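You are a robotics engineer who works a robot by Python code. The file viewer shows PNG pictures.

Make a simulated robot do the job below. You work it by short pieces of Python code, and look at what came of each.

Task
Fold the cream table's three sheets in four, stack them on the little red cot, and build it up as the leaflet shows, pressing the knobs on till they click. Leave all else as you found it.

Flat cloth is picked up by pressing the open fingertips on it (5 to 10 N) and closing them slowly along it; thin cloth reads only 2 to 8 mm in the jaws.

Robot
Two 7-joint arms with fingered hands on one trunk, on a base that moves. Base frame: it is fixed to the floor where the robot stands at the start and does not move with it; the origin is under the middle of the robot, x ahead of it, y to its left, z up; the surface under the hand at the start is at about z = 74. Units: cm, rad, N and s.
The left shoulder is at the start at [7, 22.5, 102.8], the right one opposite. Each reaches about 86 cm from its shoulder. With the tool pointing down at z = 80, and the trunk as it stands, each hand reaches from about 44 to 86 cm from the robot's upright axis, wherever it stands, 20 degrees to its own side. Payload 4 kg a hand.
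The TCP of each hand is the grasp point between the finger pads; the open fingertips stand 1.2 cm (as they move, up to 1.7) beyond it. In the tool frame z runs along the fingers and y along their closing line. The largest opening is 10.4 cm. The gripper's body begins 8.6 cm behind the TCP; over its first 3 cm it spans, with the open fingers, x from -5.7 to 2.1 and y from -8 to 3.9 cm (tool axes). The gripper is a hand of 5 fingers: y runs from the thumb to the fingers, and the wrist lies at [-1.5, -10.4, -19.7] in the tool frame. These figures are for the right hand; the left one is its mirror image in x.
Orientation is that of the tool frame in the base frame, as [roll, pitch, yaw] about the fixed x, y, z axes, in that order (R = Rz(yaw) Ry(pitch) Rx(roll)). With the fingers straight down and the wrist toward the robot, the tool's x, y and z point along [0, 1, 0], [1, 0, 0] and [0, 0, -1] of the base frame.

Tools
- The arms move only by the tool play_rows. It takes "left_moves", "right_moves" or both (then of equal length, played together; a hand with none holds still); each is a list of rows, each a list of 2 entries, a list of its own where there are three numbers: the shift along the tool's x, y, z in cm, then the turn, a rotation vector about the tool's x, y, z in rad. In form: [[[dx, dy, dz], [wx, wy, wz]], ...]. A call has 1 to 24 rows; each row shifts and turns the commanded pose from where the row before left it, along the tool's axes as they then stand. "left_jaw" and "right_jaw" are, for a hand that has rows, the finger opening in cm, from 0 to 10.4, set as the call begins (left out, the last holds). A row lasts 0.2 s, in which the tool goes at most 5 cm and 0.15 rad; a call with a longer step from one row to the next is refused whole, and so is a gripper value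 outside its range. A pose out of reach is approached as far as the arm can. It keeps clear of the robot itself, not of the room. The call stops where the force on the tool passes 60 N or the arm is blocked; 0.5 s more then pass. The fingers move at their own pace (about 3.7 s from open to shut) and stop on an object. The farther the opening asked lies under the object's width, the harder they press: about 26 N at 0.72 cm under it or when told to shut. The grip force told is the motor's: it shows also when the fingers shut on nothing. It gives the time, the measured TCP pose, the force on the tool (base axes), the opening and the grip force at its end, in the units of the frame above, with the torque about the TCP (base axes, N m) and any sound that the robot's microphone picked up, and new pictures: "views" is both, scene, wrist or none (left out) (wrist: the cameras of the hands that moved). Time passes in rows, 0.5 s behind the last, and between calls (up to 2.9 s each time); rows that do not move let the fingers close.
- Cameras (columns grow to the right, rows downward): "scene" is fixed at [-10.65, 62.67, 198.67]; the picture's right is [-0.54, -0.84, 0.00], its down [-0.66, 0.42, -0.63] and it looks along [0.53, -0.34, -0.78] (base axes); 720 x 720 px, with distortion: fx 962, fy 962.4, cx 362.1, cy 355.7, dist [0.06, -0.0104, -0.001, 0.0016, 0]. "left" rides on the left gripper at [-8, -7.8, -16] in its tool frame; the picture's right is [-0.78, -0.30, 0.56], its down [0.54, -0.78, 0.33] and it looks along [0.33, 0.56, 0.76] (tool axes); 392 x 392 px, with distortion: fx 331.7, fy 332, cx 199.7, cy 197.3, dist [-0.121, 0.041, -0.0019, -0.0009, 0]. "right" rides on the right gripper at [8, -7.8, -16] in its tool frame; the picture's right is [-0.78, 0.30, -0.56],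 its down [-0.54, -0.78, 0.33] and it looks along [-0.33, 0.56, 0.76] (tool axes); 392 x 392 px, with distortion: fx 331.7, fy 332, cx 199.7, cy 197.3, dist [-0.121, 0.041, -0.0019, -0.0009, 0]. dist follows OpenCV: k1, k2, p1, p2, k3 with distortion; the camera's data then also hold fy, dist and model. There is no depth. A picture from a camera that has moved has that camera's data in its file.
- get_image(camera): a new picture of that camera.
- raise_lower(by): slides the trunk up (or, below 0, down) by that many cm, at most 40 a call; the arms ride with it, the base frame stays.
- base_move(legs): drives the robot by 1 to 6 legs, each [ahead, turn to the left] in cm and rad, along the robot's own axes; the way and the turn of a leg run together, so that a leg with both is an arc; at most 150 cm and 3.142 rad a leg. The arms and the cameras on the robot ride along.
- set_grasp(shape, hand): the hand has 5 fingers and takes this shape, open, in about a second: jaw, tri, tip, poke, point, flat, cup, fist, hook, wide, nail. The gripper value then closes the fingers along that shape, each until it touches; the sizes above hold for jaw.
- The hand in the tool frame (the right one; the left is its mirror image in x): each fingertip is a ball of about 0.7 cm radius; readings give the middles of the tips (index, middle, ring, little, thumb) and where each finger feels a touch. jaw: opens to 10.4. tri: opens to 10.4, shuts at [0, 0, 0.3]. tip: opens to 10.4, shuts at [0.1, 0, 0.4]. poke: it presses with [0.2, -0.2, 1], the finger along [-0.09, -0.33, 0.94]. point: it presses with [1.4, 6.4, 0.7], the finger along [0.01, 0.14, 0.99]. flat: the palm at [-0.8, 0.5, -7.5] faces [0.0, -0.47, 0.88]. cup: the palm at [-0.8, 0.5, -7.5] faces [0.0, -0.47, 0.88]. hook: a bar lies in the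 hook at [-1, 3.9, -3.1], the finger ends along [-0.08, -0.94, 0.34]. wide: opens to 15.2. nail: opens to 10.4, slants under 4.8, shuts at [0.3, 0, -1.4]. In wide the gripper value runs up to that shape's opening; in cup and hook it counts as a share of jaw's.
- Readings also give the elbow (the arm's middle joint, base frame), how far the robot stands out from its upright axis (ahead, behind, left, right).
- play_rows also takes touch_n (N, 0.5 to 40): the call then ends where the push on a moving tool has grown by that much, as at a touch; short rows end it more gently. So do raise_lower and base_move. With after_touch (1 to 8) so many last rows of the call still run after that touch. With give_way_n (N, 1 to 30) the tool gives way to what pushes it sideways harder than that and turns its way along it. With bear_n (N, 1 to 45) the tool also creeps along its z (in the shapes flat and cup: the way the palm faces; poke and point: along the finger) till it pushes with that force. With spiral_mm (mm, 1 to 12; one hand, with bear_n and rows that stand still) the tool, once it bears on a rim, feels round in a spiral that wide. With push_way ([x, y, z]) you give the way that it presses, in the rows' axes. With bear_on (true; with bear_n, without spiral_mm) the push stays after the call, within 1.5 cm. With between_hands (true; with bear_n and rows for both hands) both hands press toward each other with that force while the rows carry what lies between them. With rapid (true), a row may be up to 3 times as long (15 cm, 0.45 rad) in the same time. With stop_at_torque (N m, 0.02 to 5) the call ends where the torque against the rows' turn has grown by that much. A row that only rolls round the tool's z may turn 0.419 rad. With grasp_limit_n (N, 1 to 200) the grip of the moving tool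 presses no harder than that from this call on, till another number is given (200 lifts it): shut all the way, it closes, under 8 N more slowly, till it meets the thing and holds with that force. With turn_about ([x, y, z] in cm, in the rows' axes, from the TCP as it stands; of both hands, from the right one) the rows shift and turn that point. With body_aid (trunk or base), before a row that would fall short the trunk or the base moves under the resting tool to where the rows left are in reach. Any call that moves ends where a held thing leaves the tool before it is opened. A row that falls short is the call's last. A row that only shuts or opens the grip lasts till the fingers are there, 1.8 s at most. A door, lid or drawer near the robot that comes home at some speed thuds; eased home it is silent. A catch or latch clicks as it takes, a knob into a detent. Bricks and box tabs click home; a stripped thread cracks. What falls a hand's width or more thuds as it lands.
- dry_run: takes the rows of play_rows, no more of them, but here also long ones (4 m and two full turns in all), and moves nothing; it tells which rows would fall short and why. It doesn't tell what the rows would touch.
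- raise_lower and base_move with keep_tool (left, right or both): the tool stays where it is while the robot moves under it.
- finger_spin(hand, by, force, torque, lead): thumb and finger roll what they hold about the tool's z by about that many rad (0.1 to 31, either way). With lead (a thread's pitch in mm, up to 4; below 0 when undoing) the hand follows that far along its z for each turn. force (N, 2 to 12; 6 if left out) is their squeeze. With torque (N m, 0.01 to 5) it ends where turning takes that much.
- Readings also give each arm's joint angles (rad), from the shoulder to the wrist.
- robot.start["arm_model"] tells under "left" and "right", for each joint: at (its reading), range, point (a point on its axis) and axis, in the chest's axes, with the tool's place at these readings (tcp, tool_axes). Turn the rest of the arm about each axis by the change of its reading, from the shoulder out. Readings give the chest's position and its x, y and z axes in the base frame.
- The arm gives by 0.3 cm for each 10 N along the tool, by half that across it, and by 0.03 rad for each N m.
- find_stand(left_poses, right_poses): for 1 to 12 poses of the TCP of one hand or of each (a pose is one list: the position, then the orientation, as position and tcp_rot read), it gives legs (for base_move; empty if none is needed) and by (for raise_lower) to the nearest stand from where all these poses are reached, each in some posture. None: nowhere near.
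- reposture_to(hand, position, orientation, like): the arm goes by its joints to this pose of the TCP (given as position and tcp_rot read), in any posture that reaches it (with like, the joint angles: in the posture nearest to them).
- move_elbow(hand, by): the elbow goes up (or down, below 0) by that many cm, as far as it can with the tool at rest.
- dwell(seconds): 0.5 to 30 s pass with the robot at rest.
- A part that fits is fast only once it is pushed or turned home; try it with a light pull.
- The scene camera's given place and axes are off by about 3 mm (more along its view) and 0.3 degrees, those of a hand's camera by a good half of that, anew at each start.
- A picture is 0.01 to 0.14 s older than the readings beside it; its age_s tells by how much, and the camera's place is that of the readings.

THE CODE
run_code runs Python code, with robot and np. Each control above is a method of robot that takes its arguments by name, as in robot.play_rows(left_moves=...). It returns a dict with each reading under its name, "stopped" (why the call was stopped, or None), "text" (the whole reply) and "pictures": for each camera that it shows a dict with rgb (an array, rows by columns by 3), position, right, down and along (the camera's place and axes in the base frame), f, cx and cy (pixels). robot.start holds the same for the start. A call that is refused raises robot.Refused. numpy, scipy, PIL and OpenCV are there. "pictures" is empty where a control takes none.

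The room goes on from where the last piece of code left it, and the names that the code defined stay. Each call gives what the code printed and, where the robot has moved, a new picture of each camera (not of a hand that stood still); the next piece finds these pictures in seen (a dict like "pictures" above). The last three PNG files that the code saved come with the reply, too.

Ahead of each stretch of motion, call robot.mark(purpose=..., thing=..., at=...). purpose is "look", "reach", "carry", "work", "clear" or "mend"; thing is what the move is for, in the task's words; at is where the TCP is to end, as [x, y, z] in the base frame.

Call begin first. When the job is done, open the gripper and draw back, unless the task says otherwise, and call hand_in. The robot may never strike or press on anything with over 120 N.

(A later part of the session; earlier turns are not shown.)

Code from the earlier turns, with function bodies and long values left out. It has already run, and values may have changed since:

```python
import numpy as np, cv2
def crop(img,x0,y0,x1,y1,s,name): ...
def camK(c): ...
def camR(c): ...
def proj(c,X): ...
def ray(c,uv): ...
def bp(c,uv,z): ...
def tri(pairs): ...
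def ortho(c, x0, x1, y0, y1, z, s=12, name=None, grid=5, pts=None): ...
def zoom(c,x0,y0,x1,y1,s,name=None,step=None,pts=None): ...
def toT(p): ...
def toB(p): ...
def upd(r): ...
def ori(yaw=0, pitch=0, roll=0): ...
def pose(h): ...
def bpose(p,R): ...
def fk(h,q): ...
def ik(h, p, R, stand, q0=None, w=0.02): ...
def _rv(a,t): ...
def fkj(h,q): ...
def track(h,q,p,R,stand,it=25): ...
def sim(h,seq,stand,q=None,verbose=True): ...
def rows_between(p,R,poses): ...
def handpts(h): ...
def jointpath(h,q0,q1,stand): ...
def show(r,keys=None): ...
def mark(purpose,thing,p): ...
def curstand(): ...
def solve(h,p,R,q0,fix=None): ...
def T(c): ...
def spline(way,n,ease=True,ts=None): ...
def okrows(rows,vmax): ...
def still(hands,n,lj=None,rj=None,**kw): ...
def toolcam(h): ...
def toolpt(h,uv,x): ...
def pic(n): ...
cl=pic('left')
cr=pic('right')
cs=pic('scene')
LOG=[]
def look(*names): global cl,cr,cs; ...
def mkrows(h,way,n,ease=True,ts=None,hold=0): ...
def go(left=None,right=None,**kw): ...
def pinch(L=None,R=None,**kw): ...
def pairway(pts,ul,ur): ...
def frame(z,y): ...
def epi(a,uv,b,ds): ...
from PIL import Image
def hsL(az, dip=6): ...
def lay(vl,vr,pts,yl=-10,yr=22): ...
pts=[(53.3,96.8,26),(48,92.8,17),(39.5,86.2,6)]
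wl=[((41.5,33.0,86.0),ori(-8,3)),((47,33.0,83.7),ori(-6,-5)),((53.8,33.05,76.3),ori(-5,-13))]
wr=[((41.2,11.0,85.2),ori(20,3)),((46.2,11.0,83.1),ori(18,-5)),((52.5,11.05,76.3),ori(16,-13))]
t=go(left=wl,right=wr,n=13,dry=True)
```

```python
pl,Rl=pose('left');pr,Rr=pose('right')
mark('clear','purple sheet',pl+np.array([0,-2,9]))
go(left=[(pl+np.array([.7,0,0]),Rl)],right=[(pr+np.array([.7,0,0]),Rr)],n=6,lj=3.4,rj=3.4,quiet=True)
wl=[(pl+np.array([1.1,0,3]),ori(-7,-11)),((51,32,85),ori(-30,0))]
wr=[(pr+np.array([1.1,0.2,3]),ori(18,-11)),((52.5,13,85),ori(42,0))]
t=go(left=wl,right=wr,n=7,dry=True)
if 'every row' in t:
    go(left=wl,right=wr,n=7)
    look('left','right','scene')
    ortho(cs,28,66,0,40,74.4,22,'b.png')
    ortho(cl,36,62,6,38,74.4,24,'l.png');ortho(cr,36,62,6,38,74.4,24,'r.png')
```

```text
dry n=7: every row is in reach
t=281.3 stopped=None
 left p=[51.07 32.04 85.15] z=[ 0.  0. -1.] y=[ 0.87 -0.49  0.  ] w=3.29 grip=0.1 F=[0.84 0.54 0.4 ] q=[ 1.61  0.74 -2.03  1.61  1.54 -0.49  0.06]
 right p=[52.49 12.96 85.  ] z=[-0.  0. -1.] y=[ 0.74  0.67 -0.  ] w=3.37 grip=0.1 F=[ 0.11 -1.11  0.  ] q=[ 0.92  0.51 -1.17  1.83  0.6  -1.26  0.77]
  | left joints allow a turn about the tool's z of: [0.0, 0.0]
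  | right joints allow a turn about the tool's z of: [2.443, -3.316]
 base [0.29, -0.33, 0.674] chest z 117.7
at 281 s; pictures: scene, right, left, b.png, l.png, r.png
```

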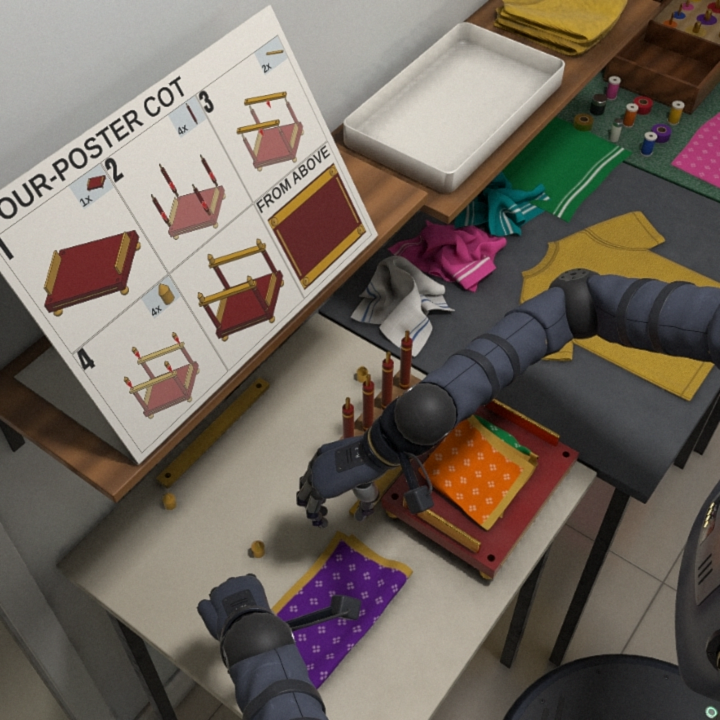

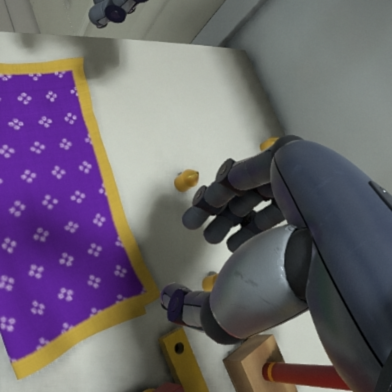

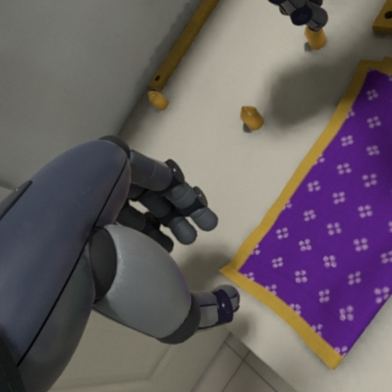

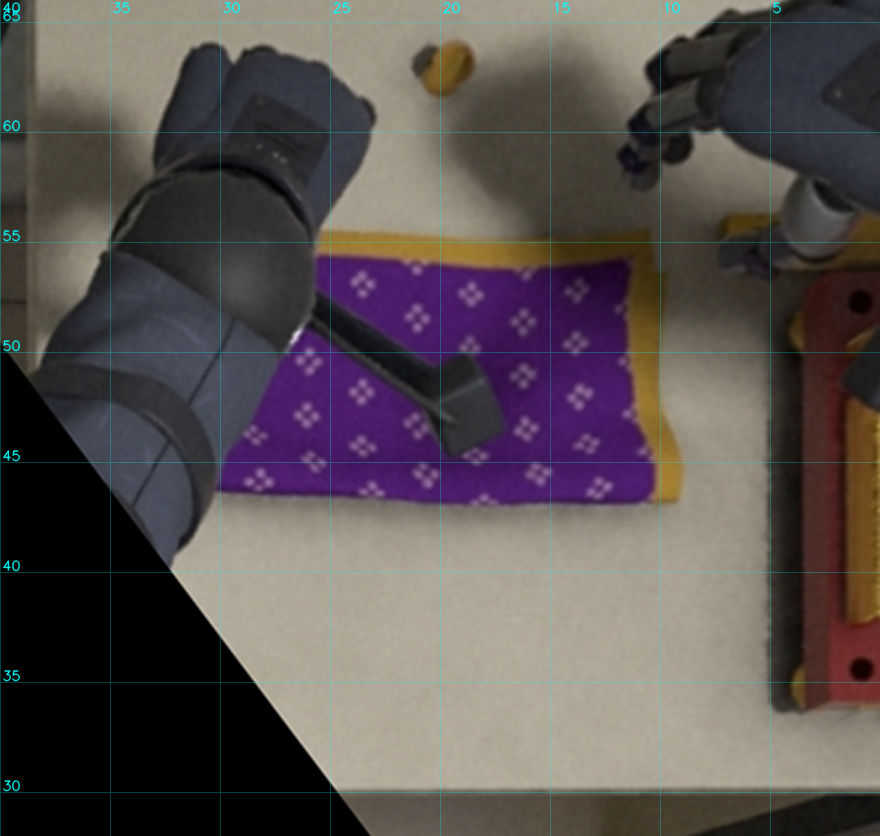

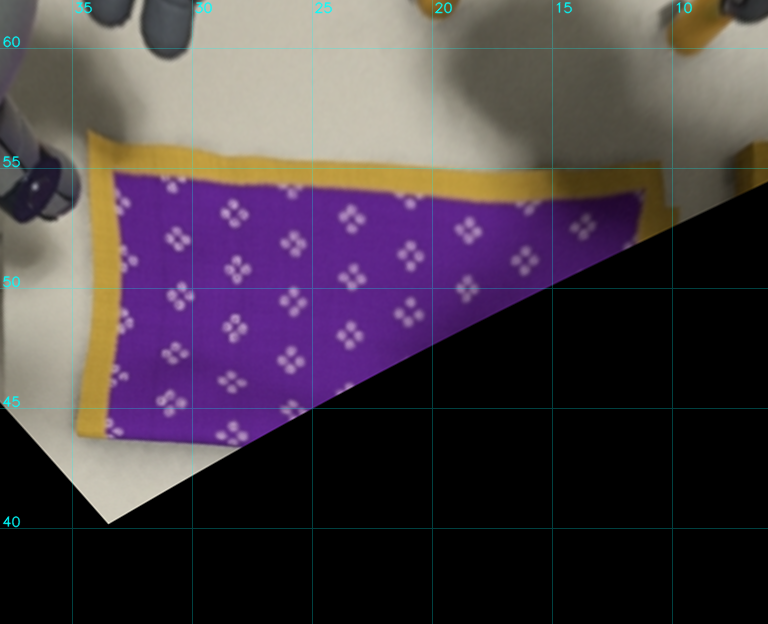

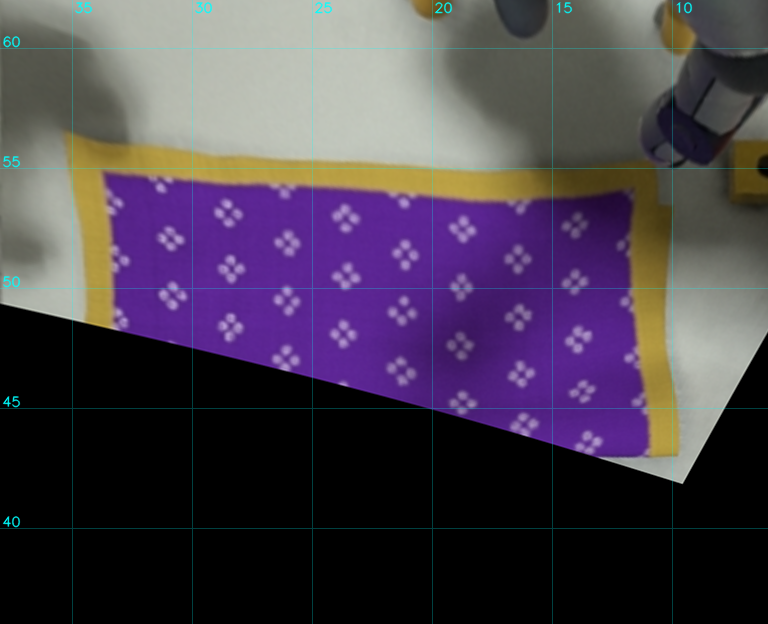

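```python
wl=[((45,26.5,83.5),ori(-75)),((44.1,22.35,79),ori(-90)),((44.1,22.35,76.2),ori(-90))]
wr=[((53.6,18.5,83.5),ori(78)),((53.4,22.25,79),ori(90)),((53.4,22.25,76.1),ori(90))]
t=go(left=wl,right=wr,n=14,dry=True)
sim('left',wl,curstand());sim('right',wr,curstand())
if 'every row' in t:
    mark('reach','purple sheet, middle of the strip',wl[-1][0])
    r=go(left=wl,right=wr,n=14)
    if not r['stopped']:
        mark('work','purple sheet, pinch',wl[-1][0])
        pinch(True,True,F=8,n=9)
        look('left','right')
        Image.fromarray(cl['rgb']).resize((784,784)).save('l.png')
        Image.fromarray(cr['rgb']).resize((784,784)).save('r.png')
```

```text
dry n=14: every row is in reach
left (45, 26.5, 83.5) err 0.0 mg 0.93 [ 1.09  0.72 -1.31  1.56  1.73 -1.08 -0.96] elb [ 15.72  50.06 106.11]
left (44.1, 22.35, 79) err 0.0 mg 0.78 [ 0.96  0.56 -1.22  1.45  1.66 -1.23 -1.19] elb [ 17.7   46.14 101.61]
left (44.1, 22.35, 76.2) err 0.0 mg 0.78 [ 0.89  0.53 -1.18  1.4   1.61 -1.22 -1.24] elb [17.32 45.04 99.79]
right (53.6, 18.5, 83.5) err 0.0 mg 0.80 [ 1.04  0.4  -1.23  1.48  1.12 -0.98 -0.08] elb [ 42.8  -21.38 102.4 ]
right (53.4, 22.25, 79) err 0.0 mg 0.63 [ 1.    0.23 -1.21  1.2   1.26 -0.96 -0.48] elb [ 41.7  -16.24 100.6 ]
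right (53.4, 22.25, 76.1) err 0.0 mg 0.61 [ 0.94  0.2  -1.19  1.13  1.24 -0.93 -0.54] elb [ 40.66 -15.59  99.12]
t=284.7 stopped=None
 left p=[43.98 22.27 76.21] z=[-0.01 -0.   -1.  ] y=[-0. -1.  0.] w=3.29 grip=0.1 F=[-0.53 -0.55  1.3 ] q=[ 1.27  0.56 -1.79  1.4   2.07 -0.89 -1.35]
 right p=[53.47 22.31 76.06] z=[-0.01 -0.01 -1.  ] y=[ 0.01  1.   -0.01] w=3.37 grip=0.1 F=[-0.72 -1.33  0.5 ] q=[ 0.98  0.21 -1.25  1.13  1.29 -0.9  -0.52]
  | left joints allow a turn about the tool's z of: [1.396, -0.524]
  | right joints allow a turn about the tool's z of: [1.571, -0.698]
 base [0.29, -0.33, 0.674] chest z 117.7
pressed [('left', array([43.95, 22.27, 75.33]), 2.1, None), ('right', array([53.41, 22.33, 75.27]), 8.2, None)] None
t=290.4 stopped=None
 left p=[43.99 22.25 75.4 ] z=[-0. -0. -1.] y=[-0. -1.  0.] w=0.00 grip=8.0 F=[ 0.81 -0.41  6.9 ] q=[ 1.25  0.55 -1.79  1.38  2.06 -0.89 -1.37]
 right p=[53.32 22.37 75.34] z=[-0.  0. -1.] y=[-0.  1.  0.] w=0.00 grip=8.3 F=[-1.96 -4.07  9.1 ] q=[ 0.97  0.2  -1.25  1.1   1.29 -0.88 -0.56]
  | left_mean force: [0.65, 0.1, 8.06]
  | right_mean force: [-0.59, -3.8, 7.93]
  | left joints allow a turn about the tool's z of: [1.396, -0.524]
  | right joints allow a turn about the tool's z of: [1.571, -0.698]
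 base [0.29, -0.34, 0.674] chest z 117.7
left tips [[-0.61, 0.36, 0.49], [1.12, 0.47, 0.5], [2.8, -0.07, 0.18], [4.35, 0.14, -1.18], [0.13, -0.89, 0.39]]
right tips [[0.58, 0.41, 0.31], [-1.22, 0.36, 0.34], [-2.73, -0.05, 0.01], [-4.19, 0.27, -1.25], [-0.02, -1.09, 0.46]]
at 290 s; pictures: scene, right, left, l.png, r.png
```

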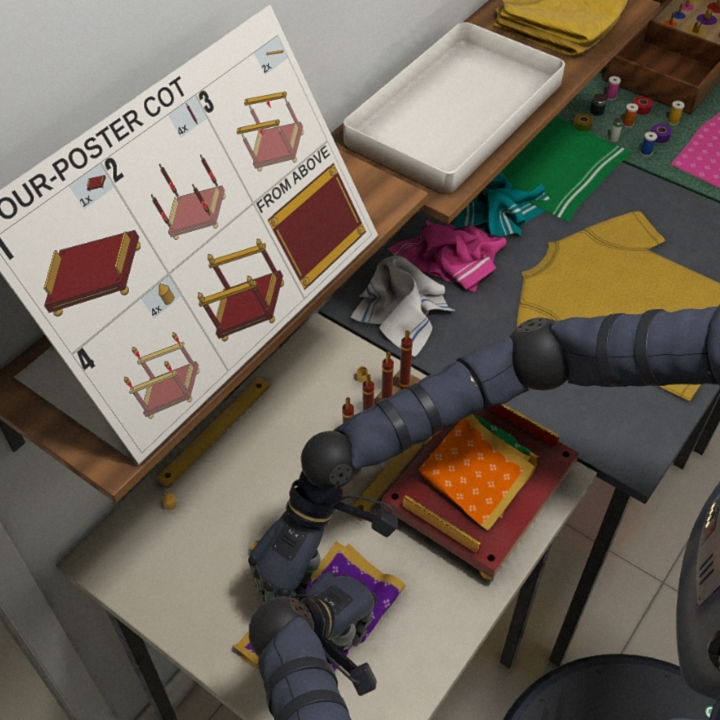

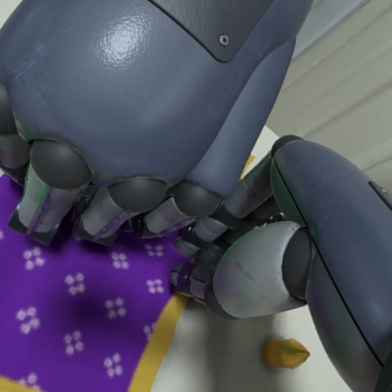

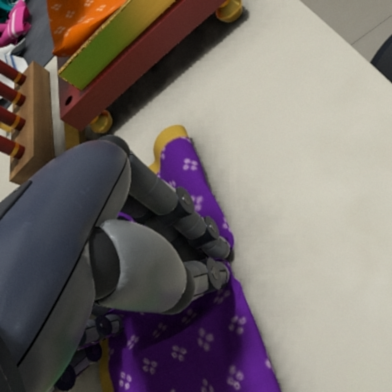

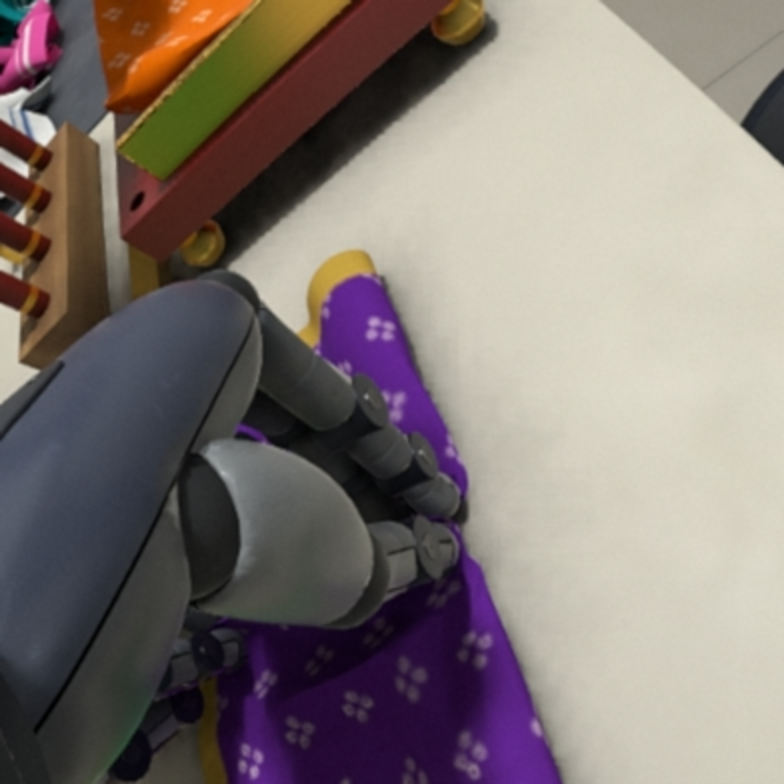

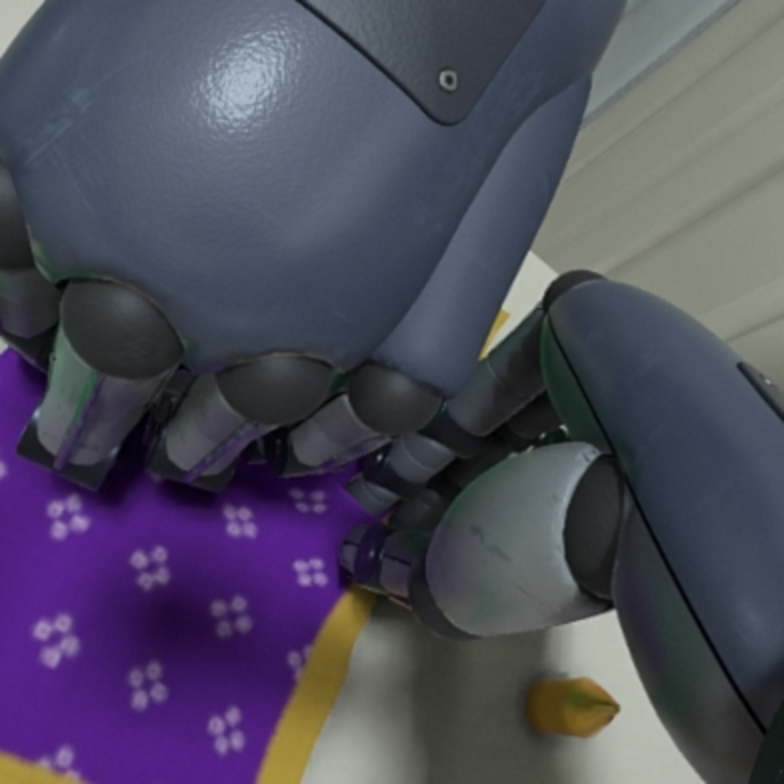

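```python
wl=[((43.9,22.3,79.5),ori(-90)),((42.6,21.5,86),ori(-90)),((40.2,19,92.5),ori(-90))]
wr=[((53.4,22.3,79.5),ori(90)),((52.3,21.5,86),ori(90)),((49.9,19,92.5),ori(90))]
t=go(left=wl,right=wr,n=11,dry=True)
if 'every row' in t:
    mark('work','purple sheet, second fold',wl[-1][0])
    go(left=wl,right=wr,n=11,hold=1)
    look('left','right','scene')
    zoom(cs,240,440,480,680,4,'b.png')
    Image.fromarray(cl['rgb']).resize((784,784)).save('l.png')
    Image.fromarray(cr['rgb']).resize((784,784)).save('r.png')
```

```text
dry n=11: every row is in reach
t=293.2 stopped=None
 left p=[40.33 19.15 92.52] z=[-0. -0. -1.] y=[-0. -1.  0.] w=0.00 grip=7.9 F=[ 2.72 -1.56 -0.1 ] q=[ 1.59  0.69 -1.76  1.8   2.08 -0.97 -0.98]
 right p=[49.94 18.93 92.37] z=[-0. -0. -1.] y=[ 0.01  1.   -0.  ] w=0.00 grip=7.6 F=[-2.99 -1.12 -0.6 ] q=[ 1.16  0.4  -1.17  1.61  1.3  -1.17 -0.17]
  | left joints allow a turn about the tool's z of: [1.396, -3.316]
  | right joints allow a turn about the tool's z of: [1.571, -2.443]
 base [0.29, -0.33, 0.674] chest z 117.3
at 294 s; pictures: scene, right, left, b.png, l.png, r.png
```

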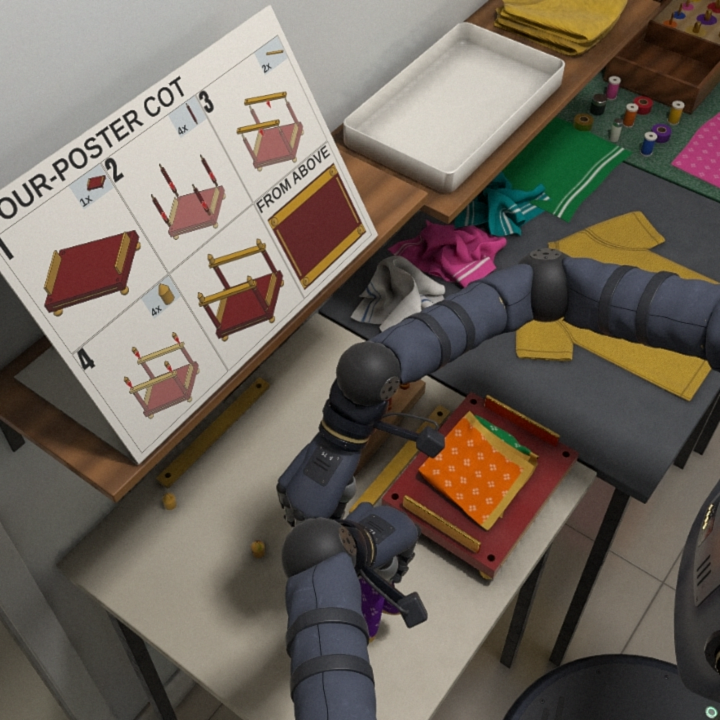

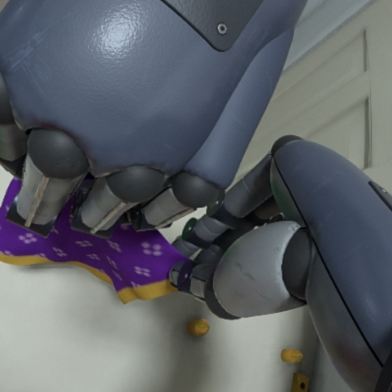

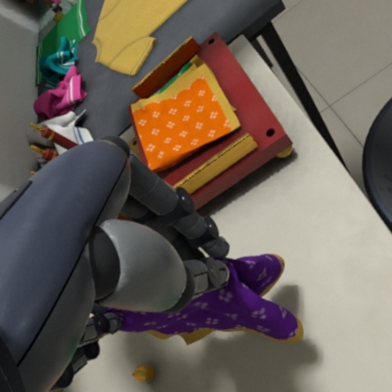

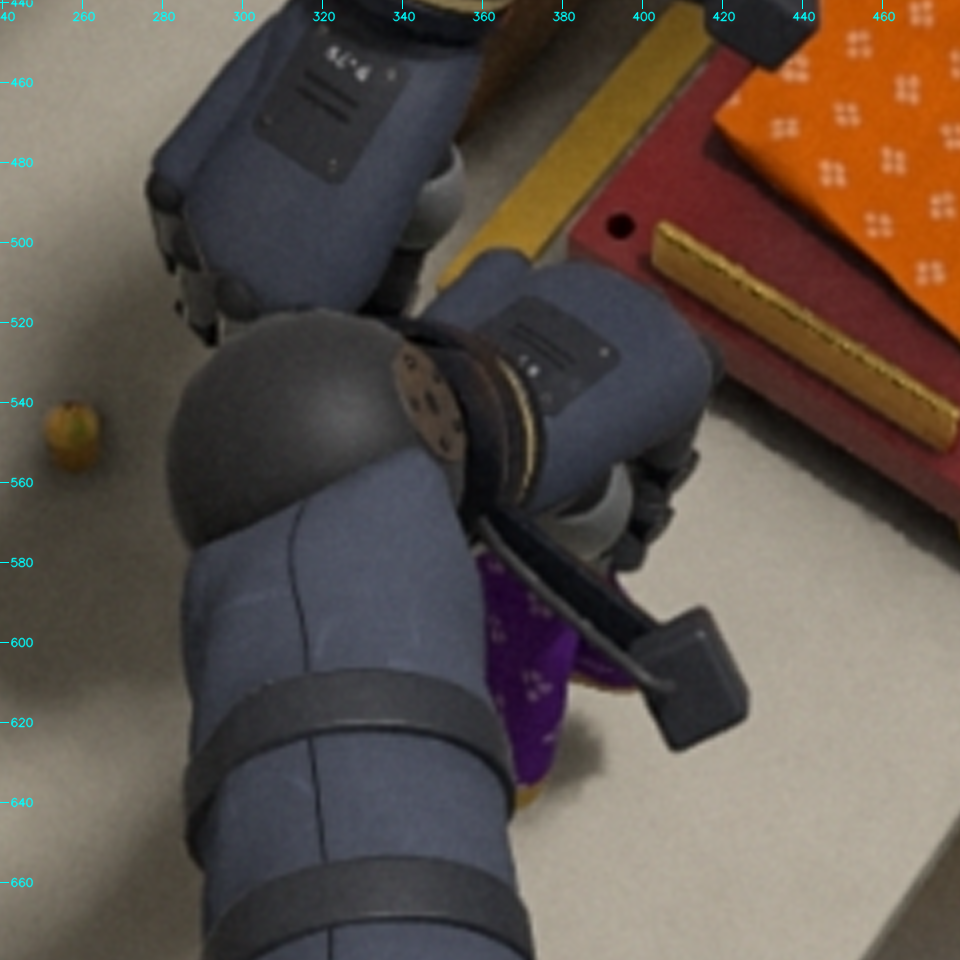

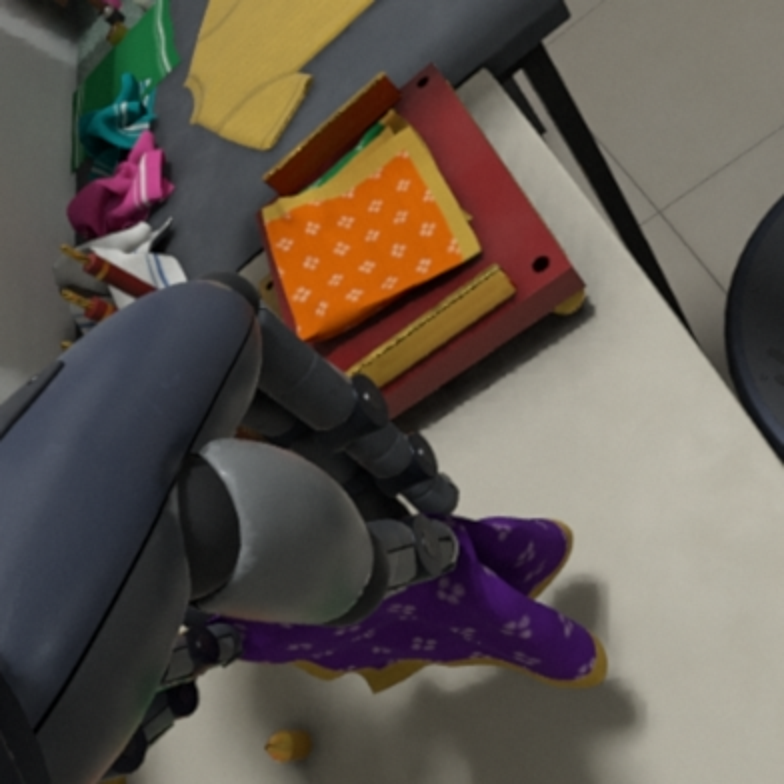

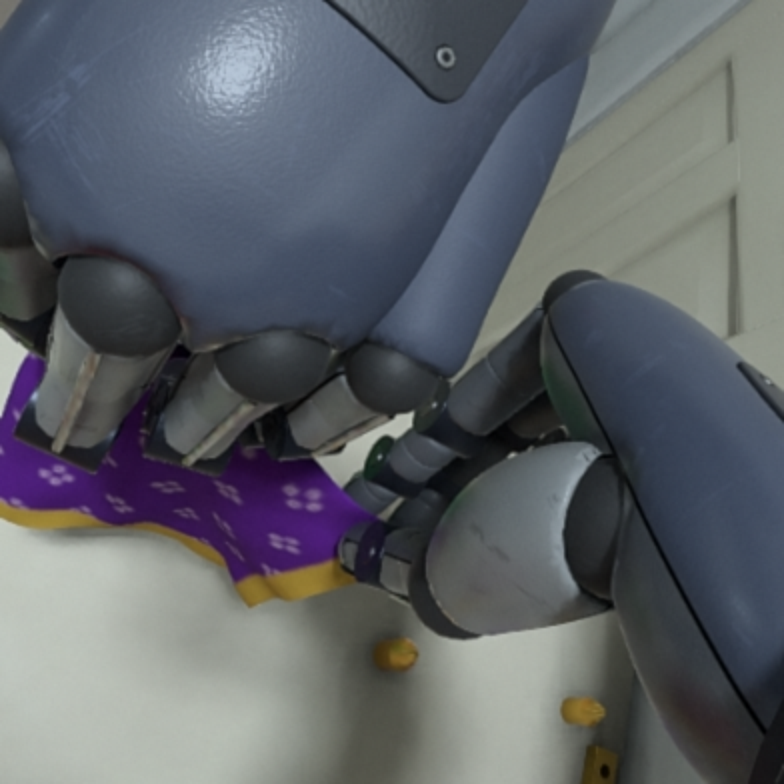

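```python
look('left','right','scene')
print(tri([(cl,(301,336)),(cs,(370,640))]),tri([(cl,(284,272)),(cs,(400,610))]))
zoom(cl,90,240,320,392,4.5,'l.png');zoom(cr,0,170,220,340,4.5,'r.png')
for i,c in enumerate(LOG[-60:]):
    if c['name']=='left': print(len(LOG)-60+i,c['t'],c['position'])
```

```text
(array([39.81, 23.85, 83.38]), [0.04, 0.04]) (array([37.37, 21.04, 90.03]), [0.21, 0.21])
110 211.2 [ 44.03  23.7  100.3 ]
113 213.2 [57.34 15.78 94.48]
116 219.3 [57.32 15.51 91.37]
117 222.3 [ 48.85  11.96 103.08]
120 226.0 [ 40.77  12.58 110.21]
123 234.0 [ 34.15  17.76 113.66]
126 236.6 [ 34.15  17.77 113.66]
130 243.9 [ 37.26  23.89 111.09]
133 243.9 [ 37.26  23.9  111.1 ]
136 252.4 [28.03 33.89 98.27]
139 252.4 [28.02 33.88 98.29]
142 252.4 [28.02 33.88 98.29]
144 260.8 [36.06 32.74 98.16]
146 268.2 [ 37.25  27.08 111.59]
149 268.2 [ 37.24  27.08 111.59]
152 273.6 [ 28.83  26.65 101.31]
155 277.1 [49.12 25.42 93.62]
158 281.3 [ 40.34  28.82 101.19]
161 290.4 [36.02 30.06 91.45]
163 293.2 [ 32.45  26.95 108.59]
166 293.2 [ 32.41  26.89 108.59]
at 294 s; pictures: l.png, r.png
```

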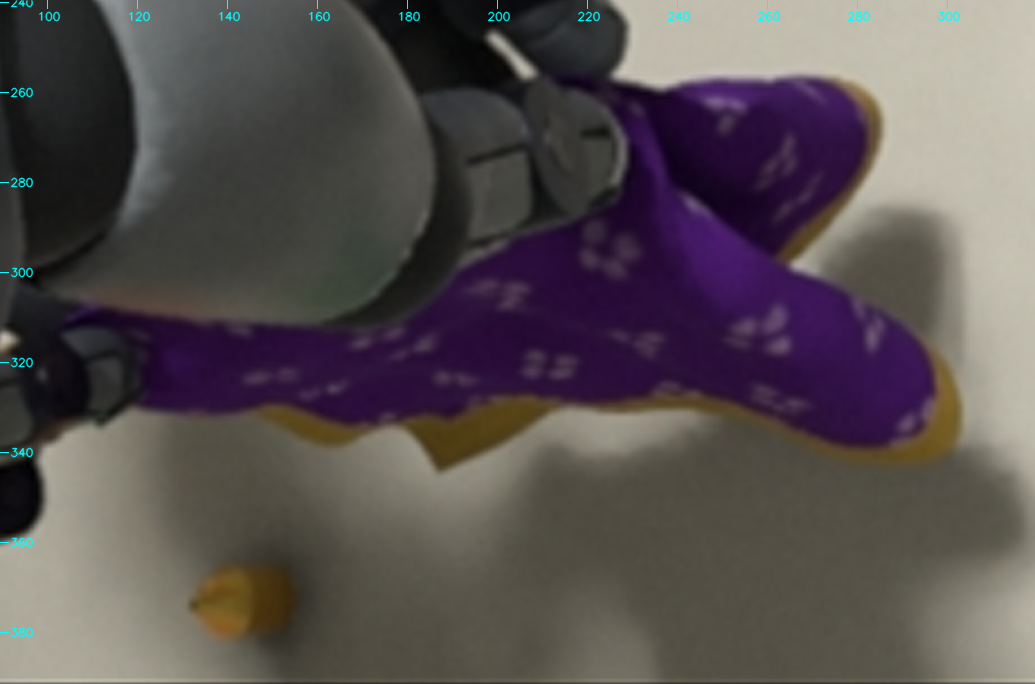

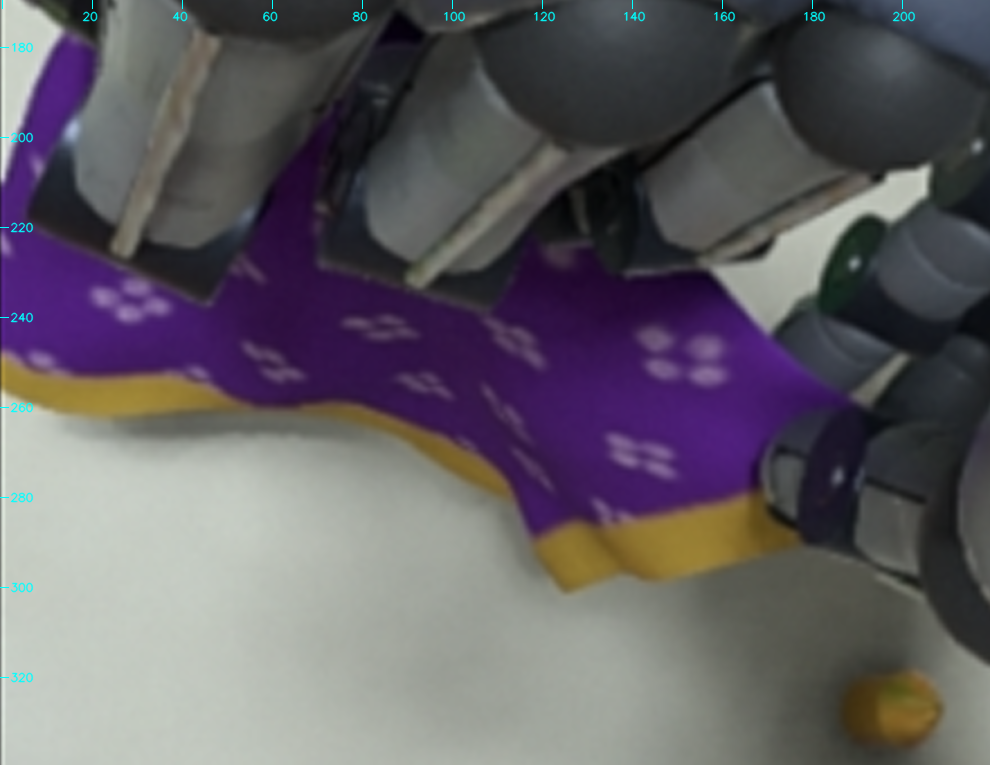

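```python
idx=[i for i,c in enumerate(LOG) if c['name']=='left' and c['position'][2]>104 and c['position'][1]>22 and c['position'][0]<38 and c['t']<225]
print([(i,LOG[i]['t'],LOG[i]['position']) for i in idx])
P=np.array([(42,19,76),(44,19,78),(46,19,80),(49,19,80.5),(41,17,76),(41,21,76)])
print(proj(cl,P),proj(cr,P),proj(cs,P))
if idx:
    i=idx[-1]
    Image.fromarray(np.vstack([np.hstack([LOG[i]['rgb'],LOG[i+1]['rgb'][:392,:392]]),np.hstack([cl['rgb'],cr['rgb']])])).resize((1176,1176)).save('a.png')
zoom(cs,300,540,440,680,6,'b.png',pts=proj(cs,P))
```

```text
[(43, 97.1, array([ 30.62,  25.2 , 105.31])), (55, 115.3, array([ 35.12,  27.9 , 107.05])), (68, 144.3, array([ 28.67,  23.17, 117.9 ])), (71, 151.1, array([ 28.67,  23.21, 117.87])), (74, 154.8, array([ 28.68,  23.17, 117.87])), (78, 160.0, array([ 28.68,  23.2 , 117.86])), (81, 166.0, array([ 37.98,  36.72, 110.08])), (104, 199.5, array([ 34.26,  26.83, 108.13]))]
[[282.77 297.71]
 [257.7  304.83]
 [231.05 312.21]
 [203.2  324.71]
 [282.99 275.25]
 [300.34 312.21]] [[ 25.89 249.09]
 [ 49.98 255.6 ]
 [ 76.11 262.54]
 [108.97 278.06]
 [  2.87 263.1 ]
 [ 27.79 225.28]] [[378.3  624.82]
 [366.31 609.84]
 [354.18 594.7 ]
 [336.12 580.28]
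 [393.15 617.68]
 [375.46 640.86]]
at 294 s; pictures: a.png, b.png
```

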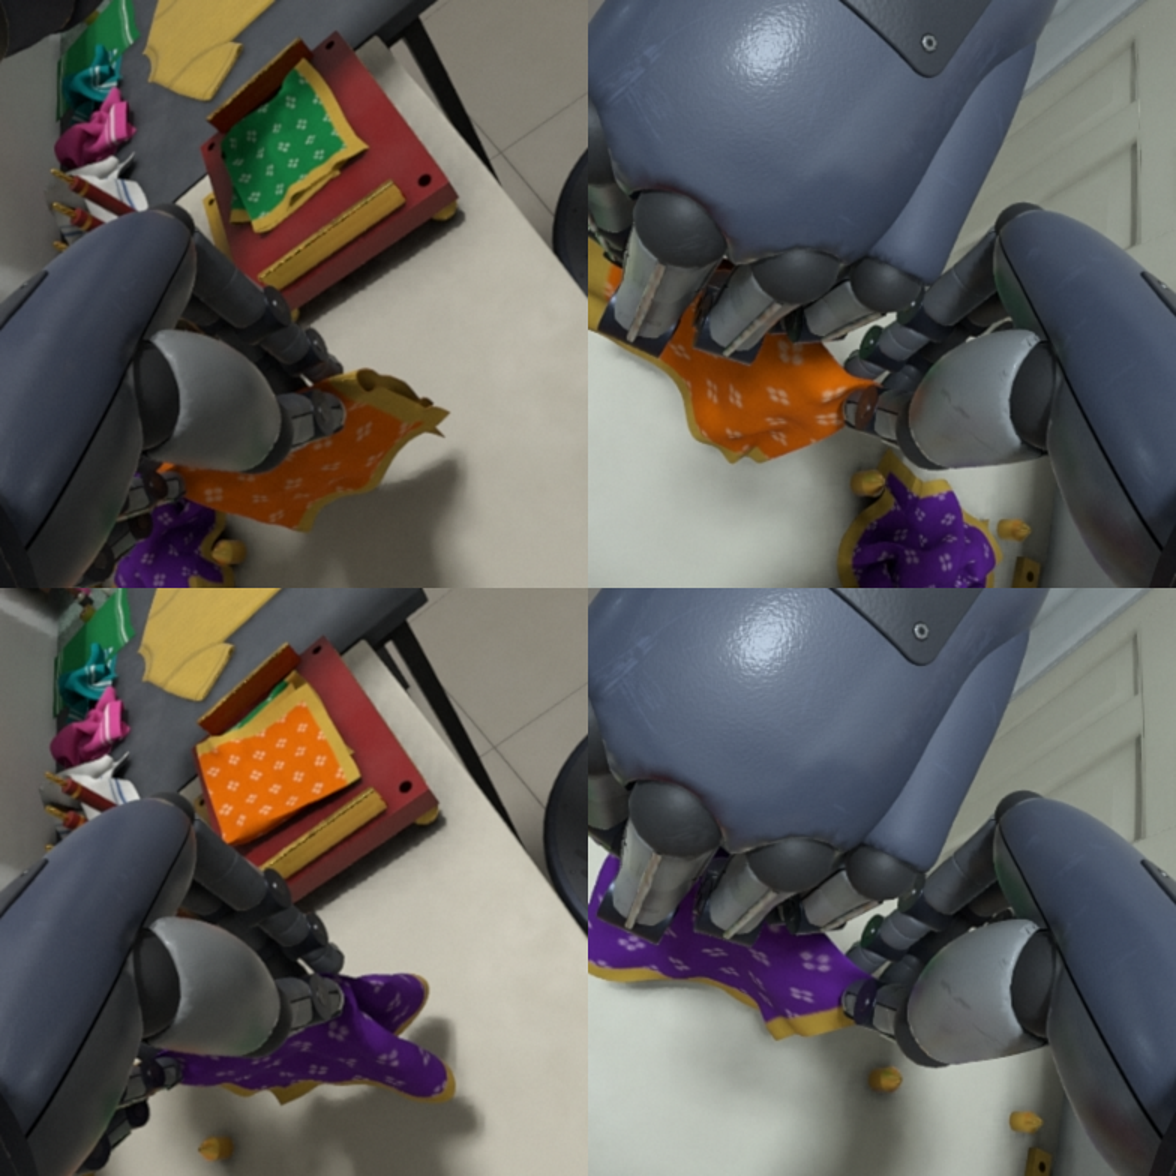

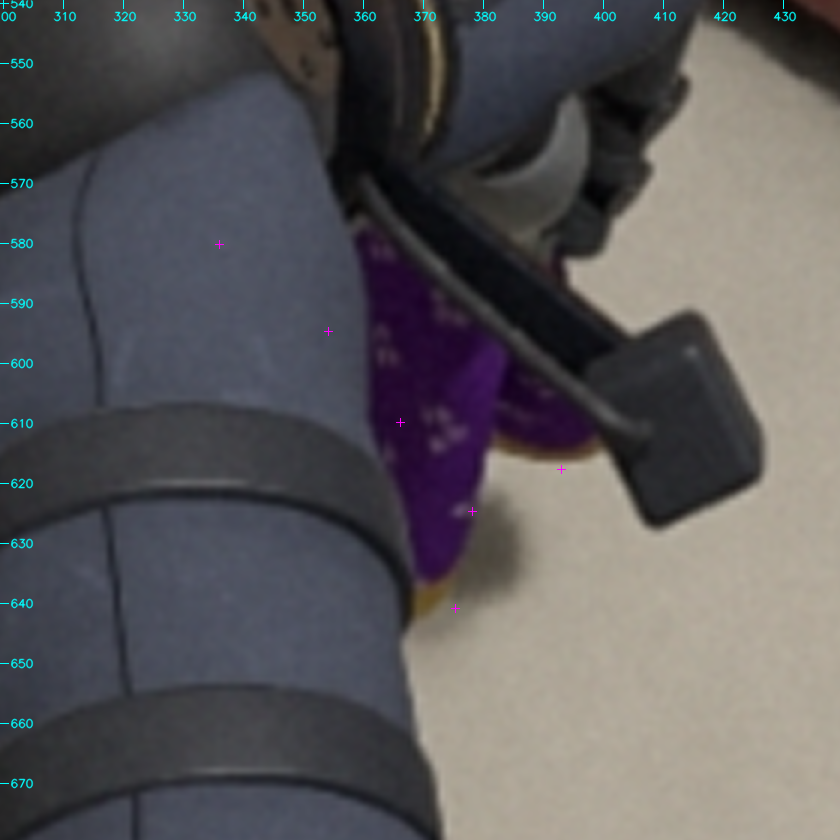

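```python
ortho(cs,28,58,-23,9,80.6,26,'b.png');ortho(cl,28,58,-23,9,80.6,26,'l.png')
pts=[(11,95.5,0),(4,95.3,0),(0.8,93.2,0),(-0.6,91.6,2),(-4.2,89.6,5),(-10.3,83.5,10)]
wl,wr=pairway(pts,38.4,48.1)
go(left=wl,right=wr,n=20,dry=True)
sim('left',wl,curstand());sim('right',wr,curstand())
```

```text
dry n=20: every row is in reach
left (38.4, 11, 95.5) err 0.0 mg 0.60 [ 1.34  0.53 -1.36  1.91  1.75 -1.17 -0.59] elb [ 22.44  46.78 111.03]
left (38.4, 4, 95.3) err 0.0 mg 0.64 [ 1.3   0.34 -1.35  1.87  1.62 -1.17 -0.43] elb [ 26.2   41.73 109.34]
left (38.4, 0.8, 93.2) err 0.0 mg 0.65 [ 1.26  0.25 -1.37  1.83  1.54 -1.15 -0.39] elb [ 27.29  39.15 107.75]
left (38.4, -0.6, 91.6) err 0.0 mg 0.60 [ 1.25  0.2  -1.41  1.8   1.49 -1.16 -0.36] elb [ 28.    37.5  107.27]
left (38.4, -4.2, 89.6) err 0.0 mg 0.47 [ 1.24  0.07 -1.46  1.71  1.42 -1.16 -0.31] elb [ 29.5   33.58 106.95]
left (38.4, -10.3, 83.5) err 0.0 mg 0.25 [ 1.14 -0.15 -1.54  1.48  1.27 -1.17 -0.29] elb [ 29.88  25.95 103.94]
right (48.1, 11, 95.5) err 0.0 mg 0.64 [ 1.21  0.66 -1.18  1.88  1.42 -1.17 -0.13] elb [ 43.83 -29.18 108.39]
right (48.1, 4, 95.3) err 0.0 mg 0.52 [ 1.17  0.88 -1.15  1.99  1.52 -1.14 -0.24] elb [ 41.09 -35.76 109.35]
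right (48.1, 0.8, 93.2) err 0.0 mg 0.49 [ 1.1   0.97 -1.13  2.02  1.54 -1.1  -0.32] elb [ 39.05 -38.57 108.91]
right (48.1, -0.6, 91.6) err 0.0 mg 0.49 [ 1.    1.02 -1.09  2.03  1.55 -1.04 -0.4 ] elb [ 37.46 -40.16 108.08]
right (48.1, -4.2, 89.6) err 0.0 mg 0.48 [ 0.84  1.14 -1.    2.03  1.64 -0.96 -0.57] elb [ 34.22 -43.3  107.94]
right (48.1, -10.3, 83.5) err 0.0 mg 0.58 [ 0.48  1.26 -0.82  1.93  1.87 -0.81 -1.  ] elb [ 29.36 -46.63 107.67]
at 294 s; pictures: scene, b.png, l.png
```

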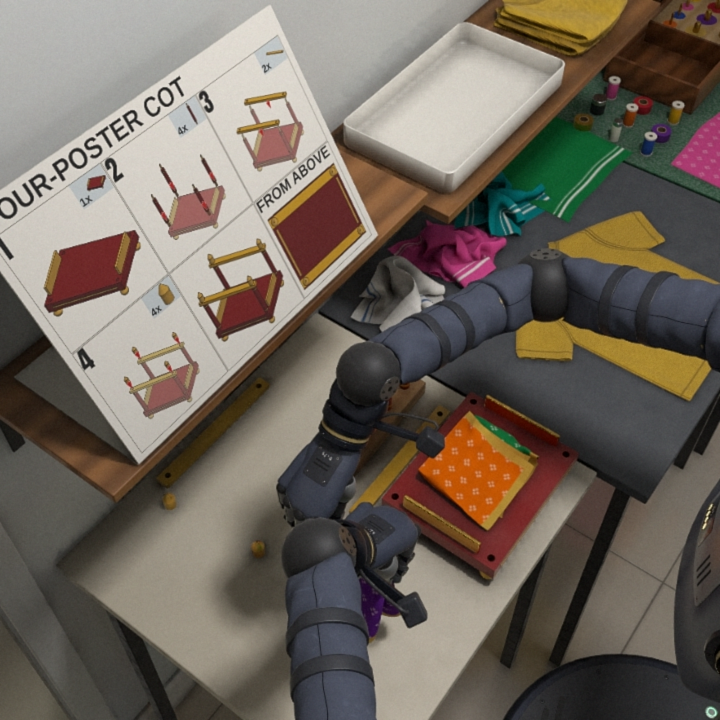

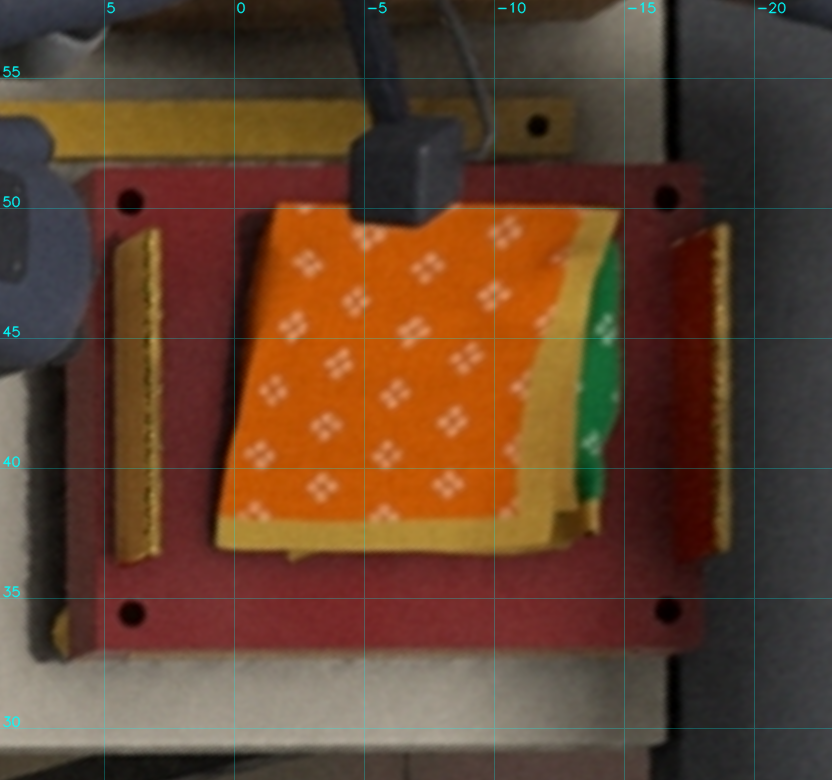

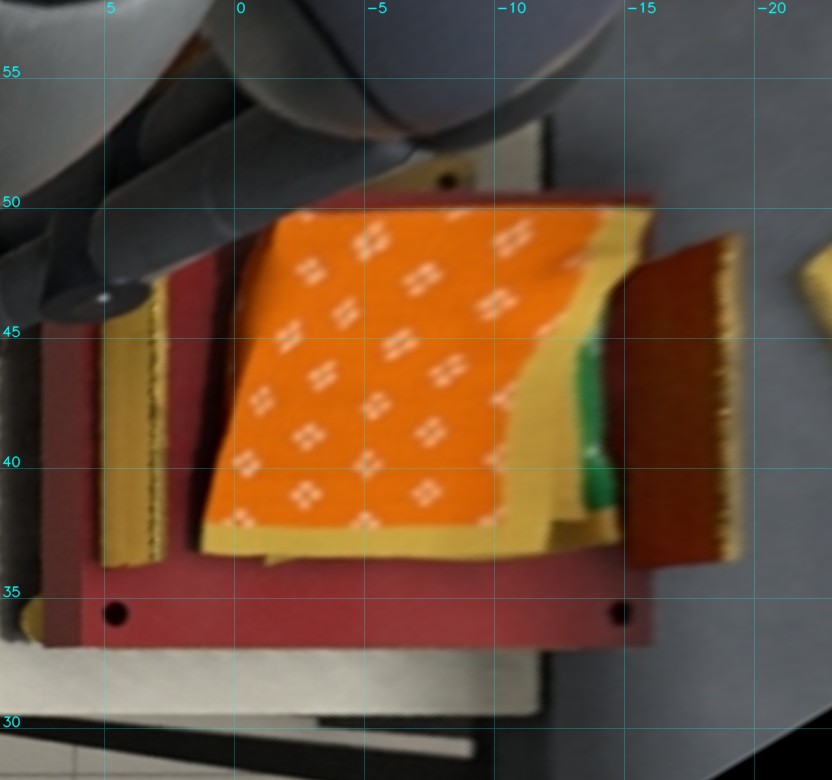

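```python
pts=[(11,95.3,0),(3.5,95.0,0),(0.2,92.8,0),(-1.2,91.2,2),(-4.8,89.2,5),(-10.8,83.2,10)]
wl,wr=pairway(pts,38.4,48.1)
ts=[0,3,5.7,8,9.7,12,16.5]
t=go(left=wl,right=wr,n=22,ts=ts,dry=True)
if 'every row' in t:
    mark('carry','purple sheet onto the cot',wl[-1][0])
    go(left=wl,right=wr,n=22,ts=ts,hold=1)
    look('left','right','scene')
    zoom(cs,380,360,600,580,4,'b.png')
    Image.fromarray(cl['rgb']).resize((784,784)).save('l.png')
    Image.fromarray(cr['rgb']).resize((784,784)).save('r.png')
```

```text
dry n=22: every row is in reach
t=299.3 stopped=None
 left p=[ 38.42 -10.83  83.12] z=[ 0.    0.17 -0.99] y=[-0.   -0.99 -0.17] w=0.00 grip=7.3 F=[ 3.97 -0.54  0.7 ] q=[ 1.34 -0.18 -1.76  1.46  1.47 -0.95 -0.25]
 right p=[ 48.16 -10.83  83.1 ] z=[ 0.    0.18 -0.98] y=[-0.    0.98  0.18] w=0.00 grip=7.7 F=[-2.87 -1.37 -0.4 ] q=[ 0.59  1.29 -0.97  1.92  1.94 -0.76 -1.06]
  | left joints allow a turn about the tool's z of: [0.524, -1.222]
  | right joints allow a turn about the tool's z of: [0.349, -2.793]
 base [0.29, -0.33, 0.674] chest z 117.5
at 299 s; pictures: scene, right, left, b.png, l.png, r.png
```

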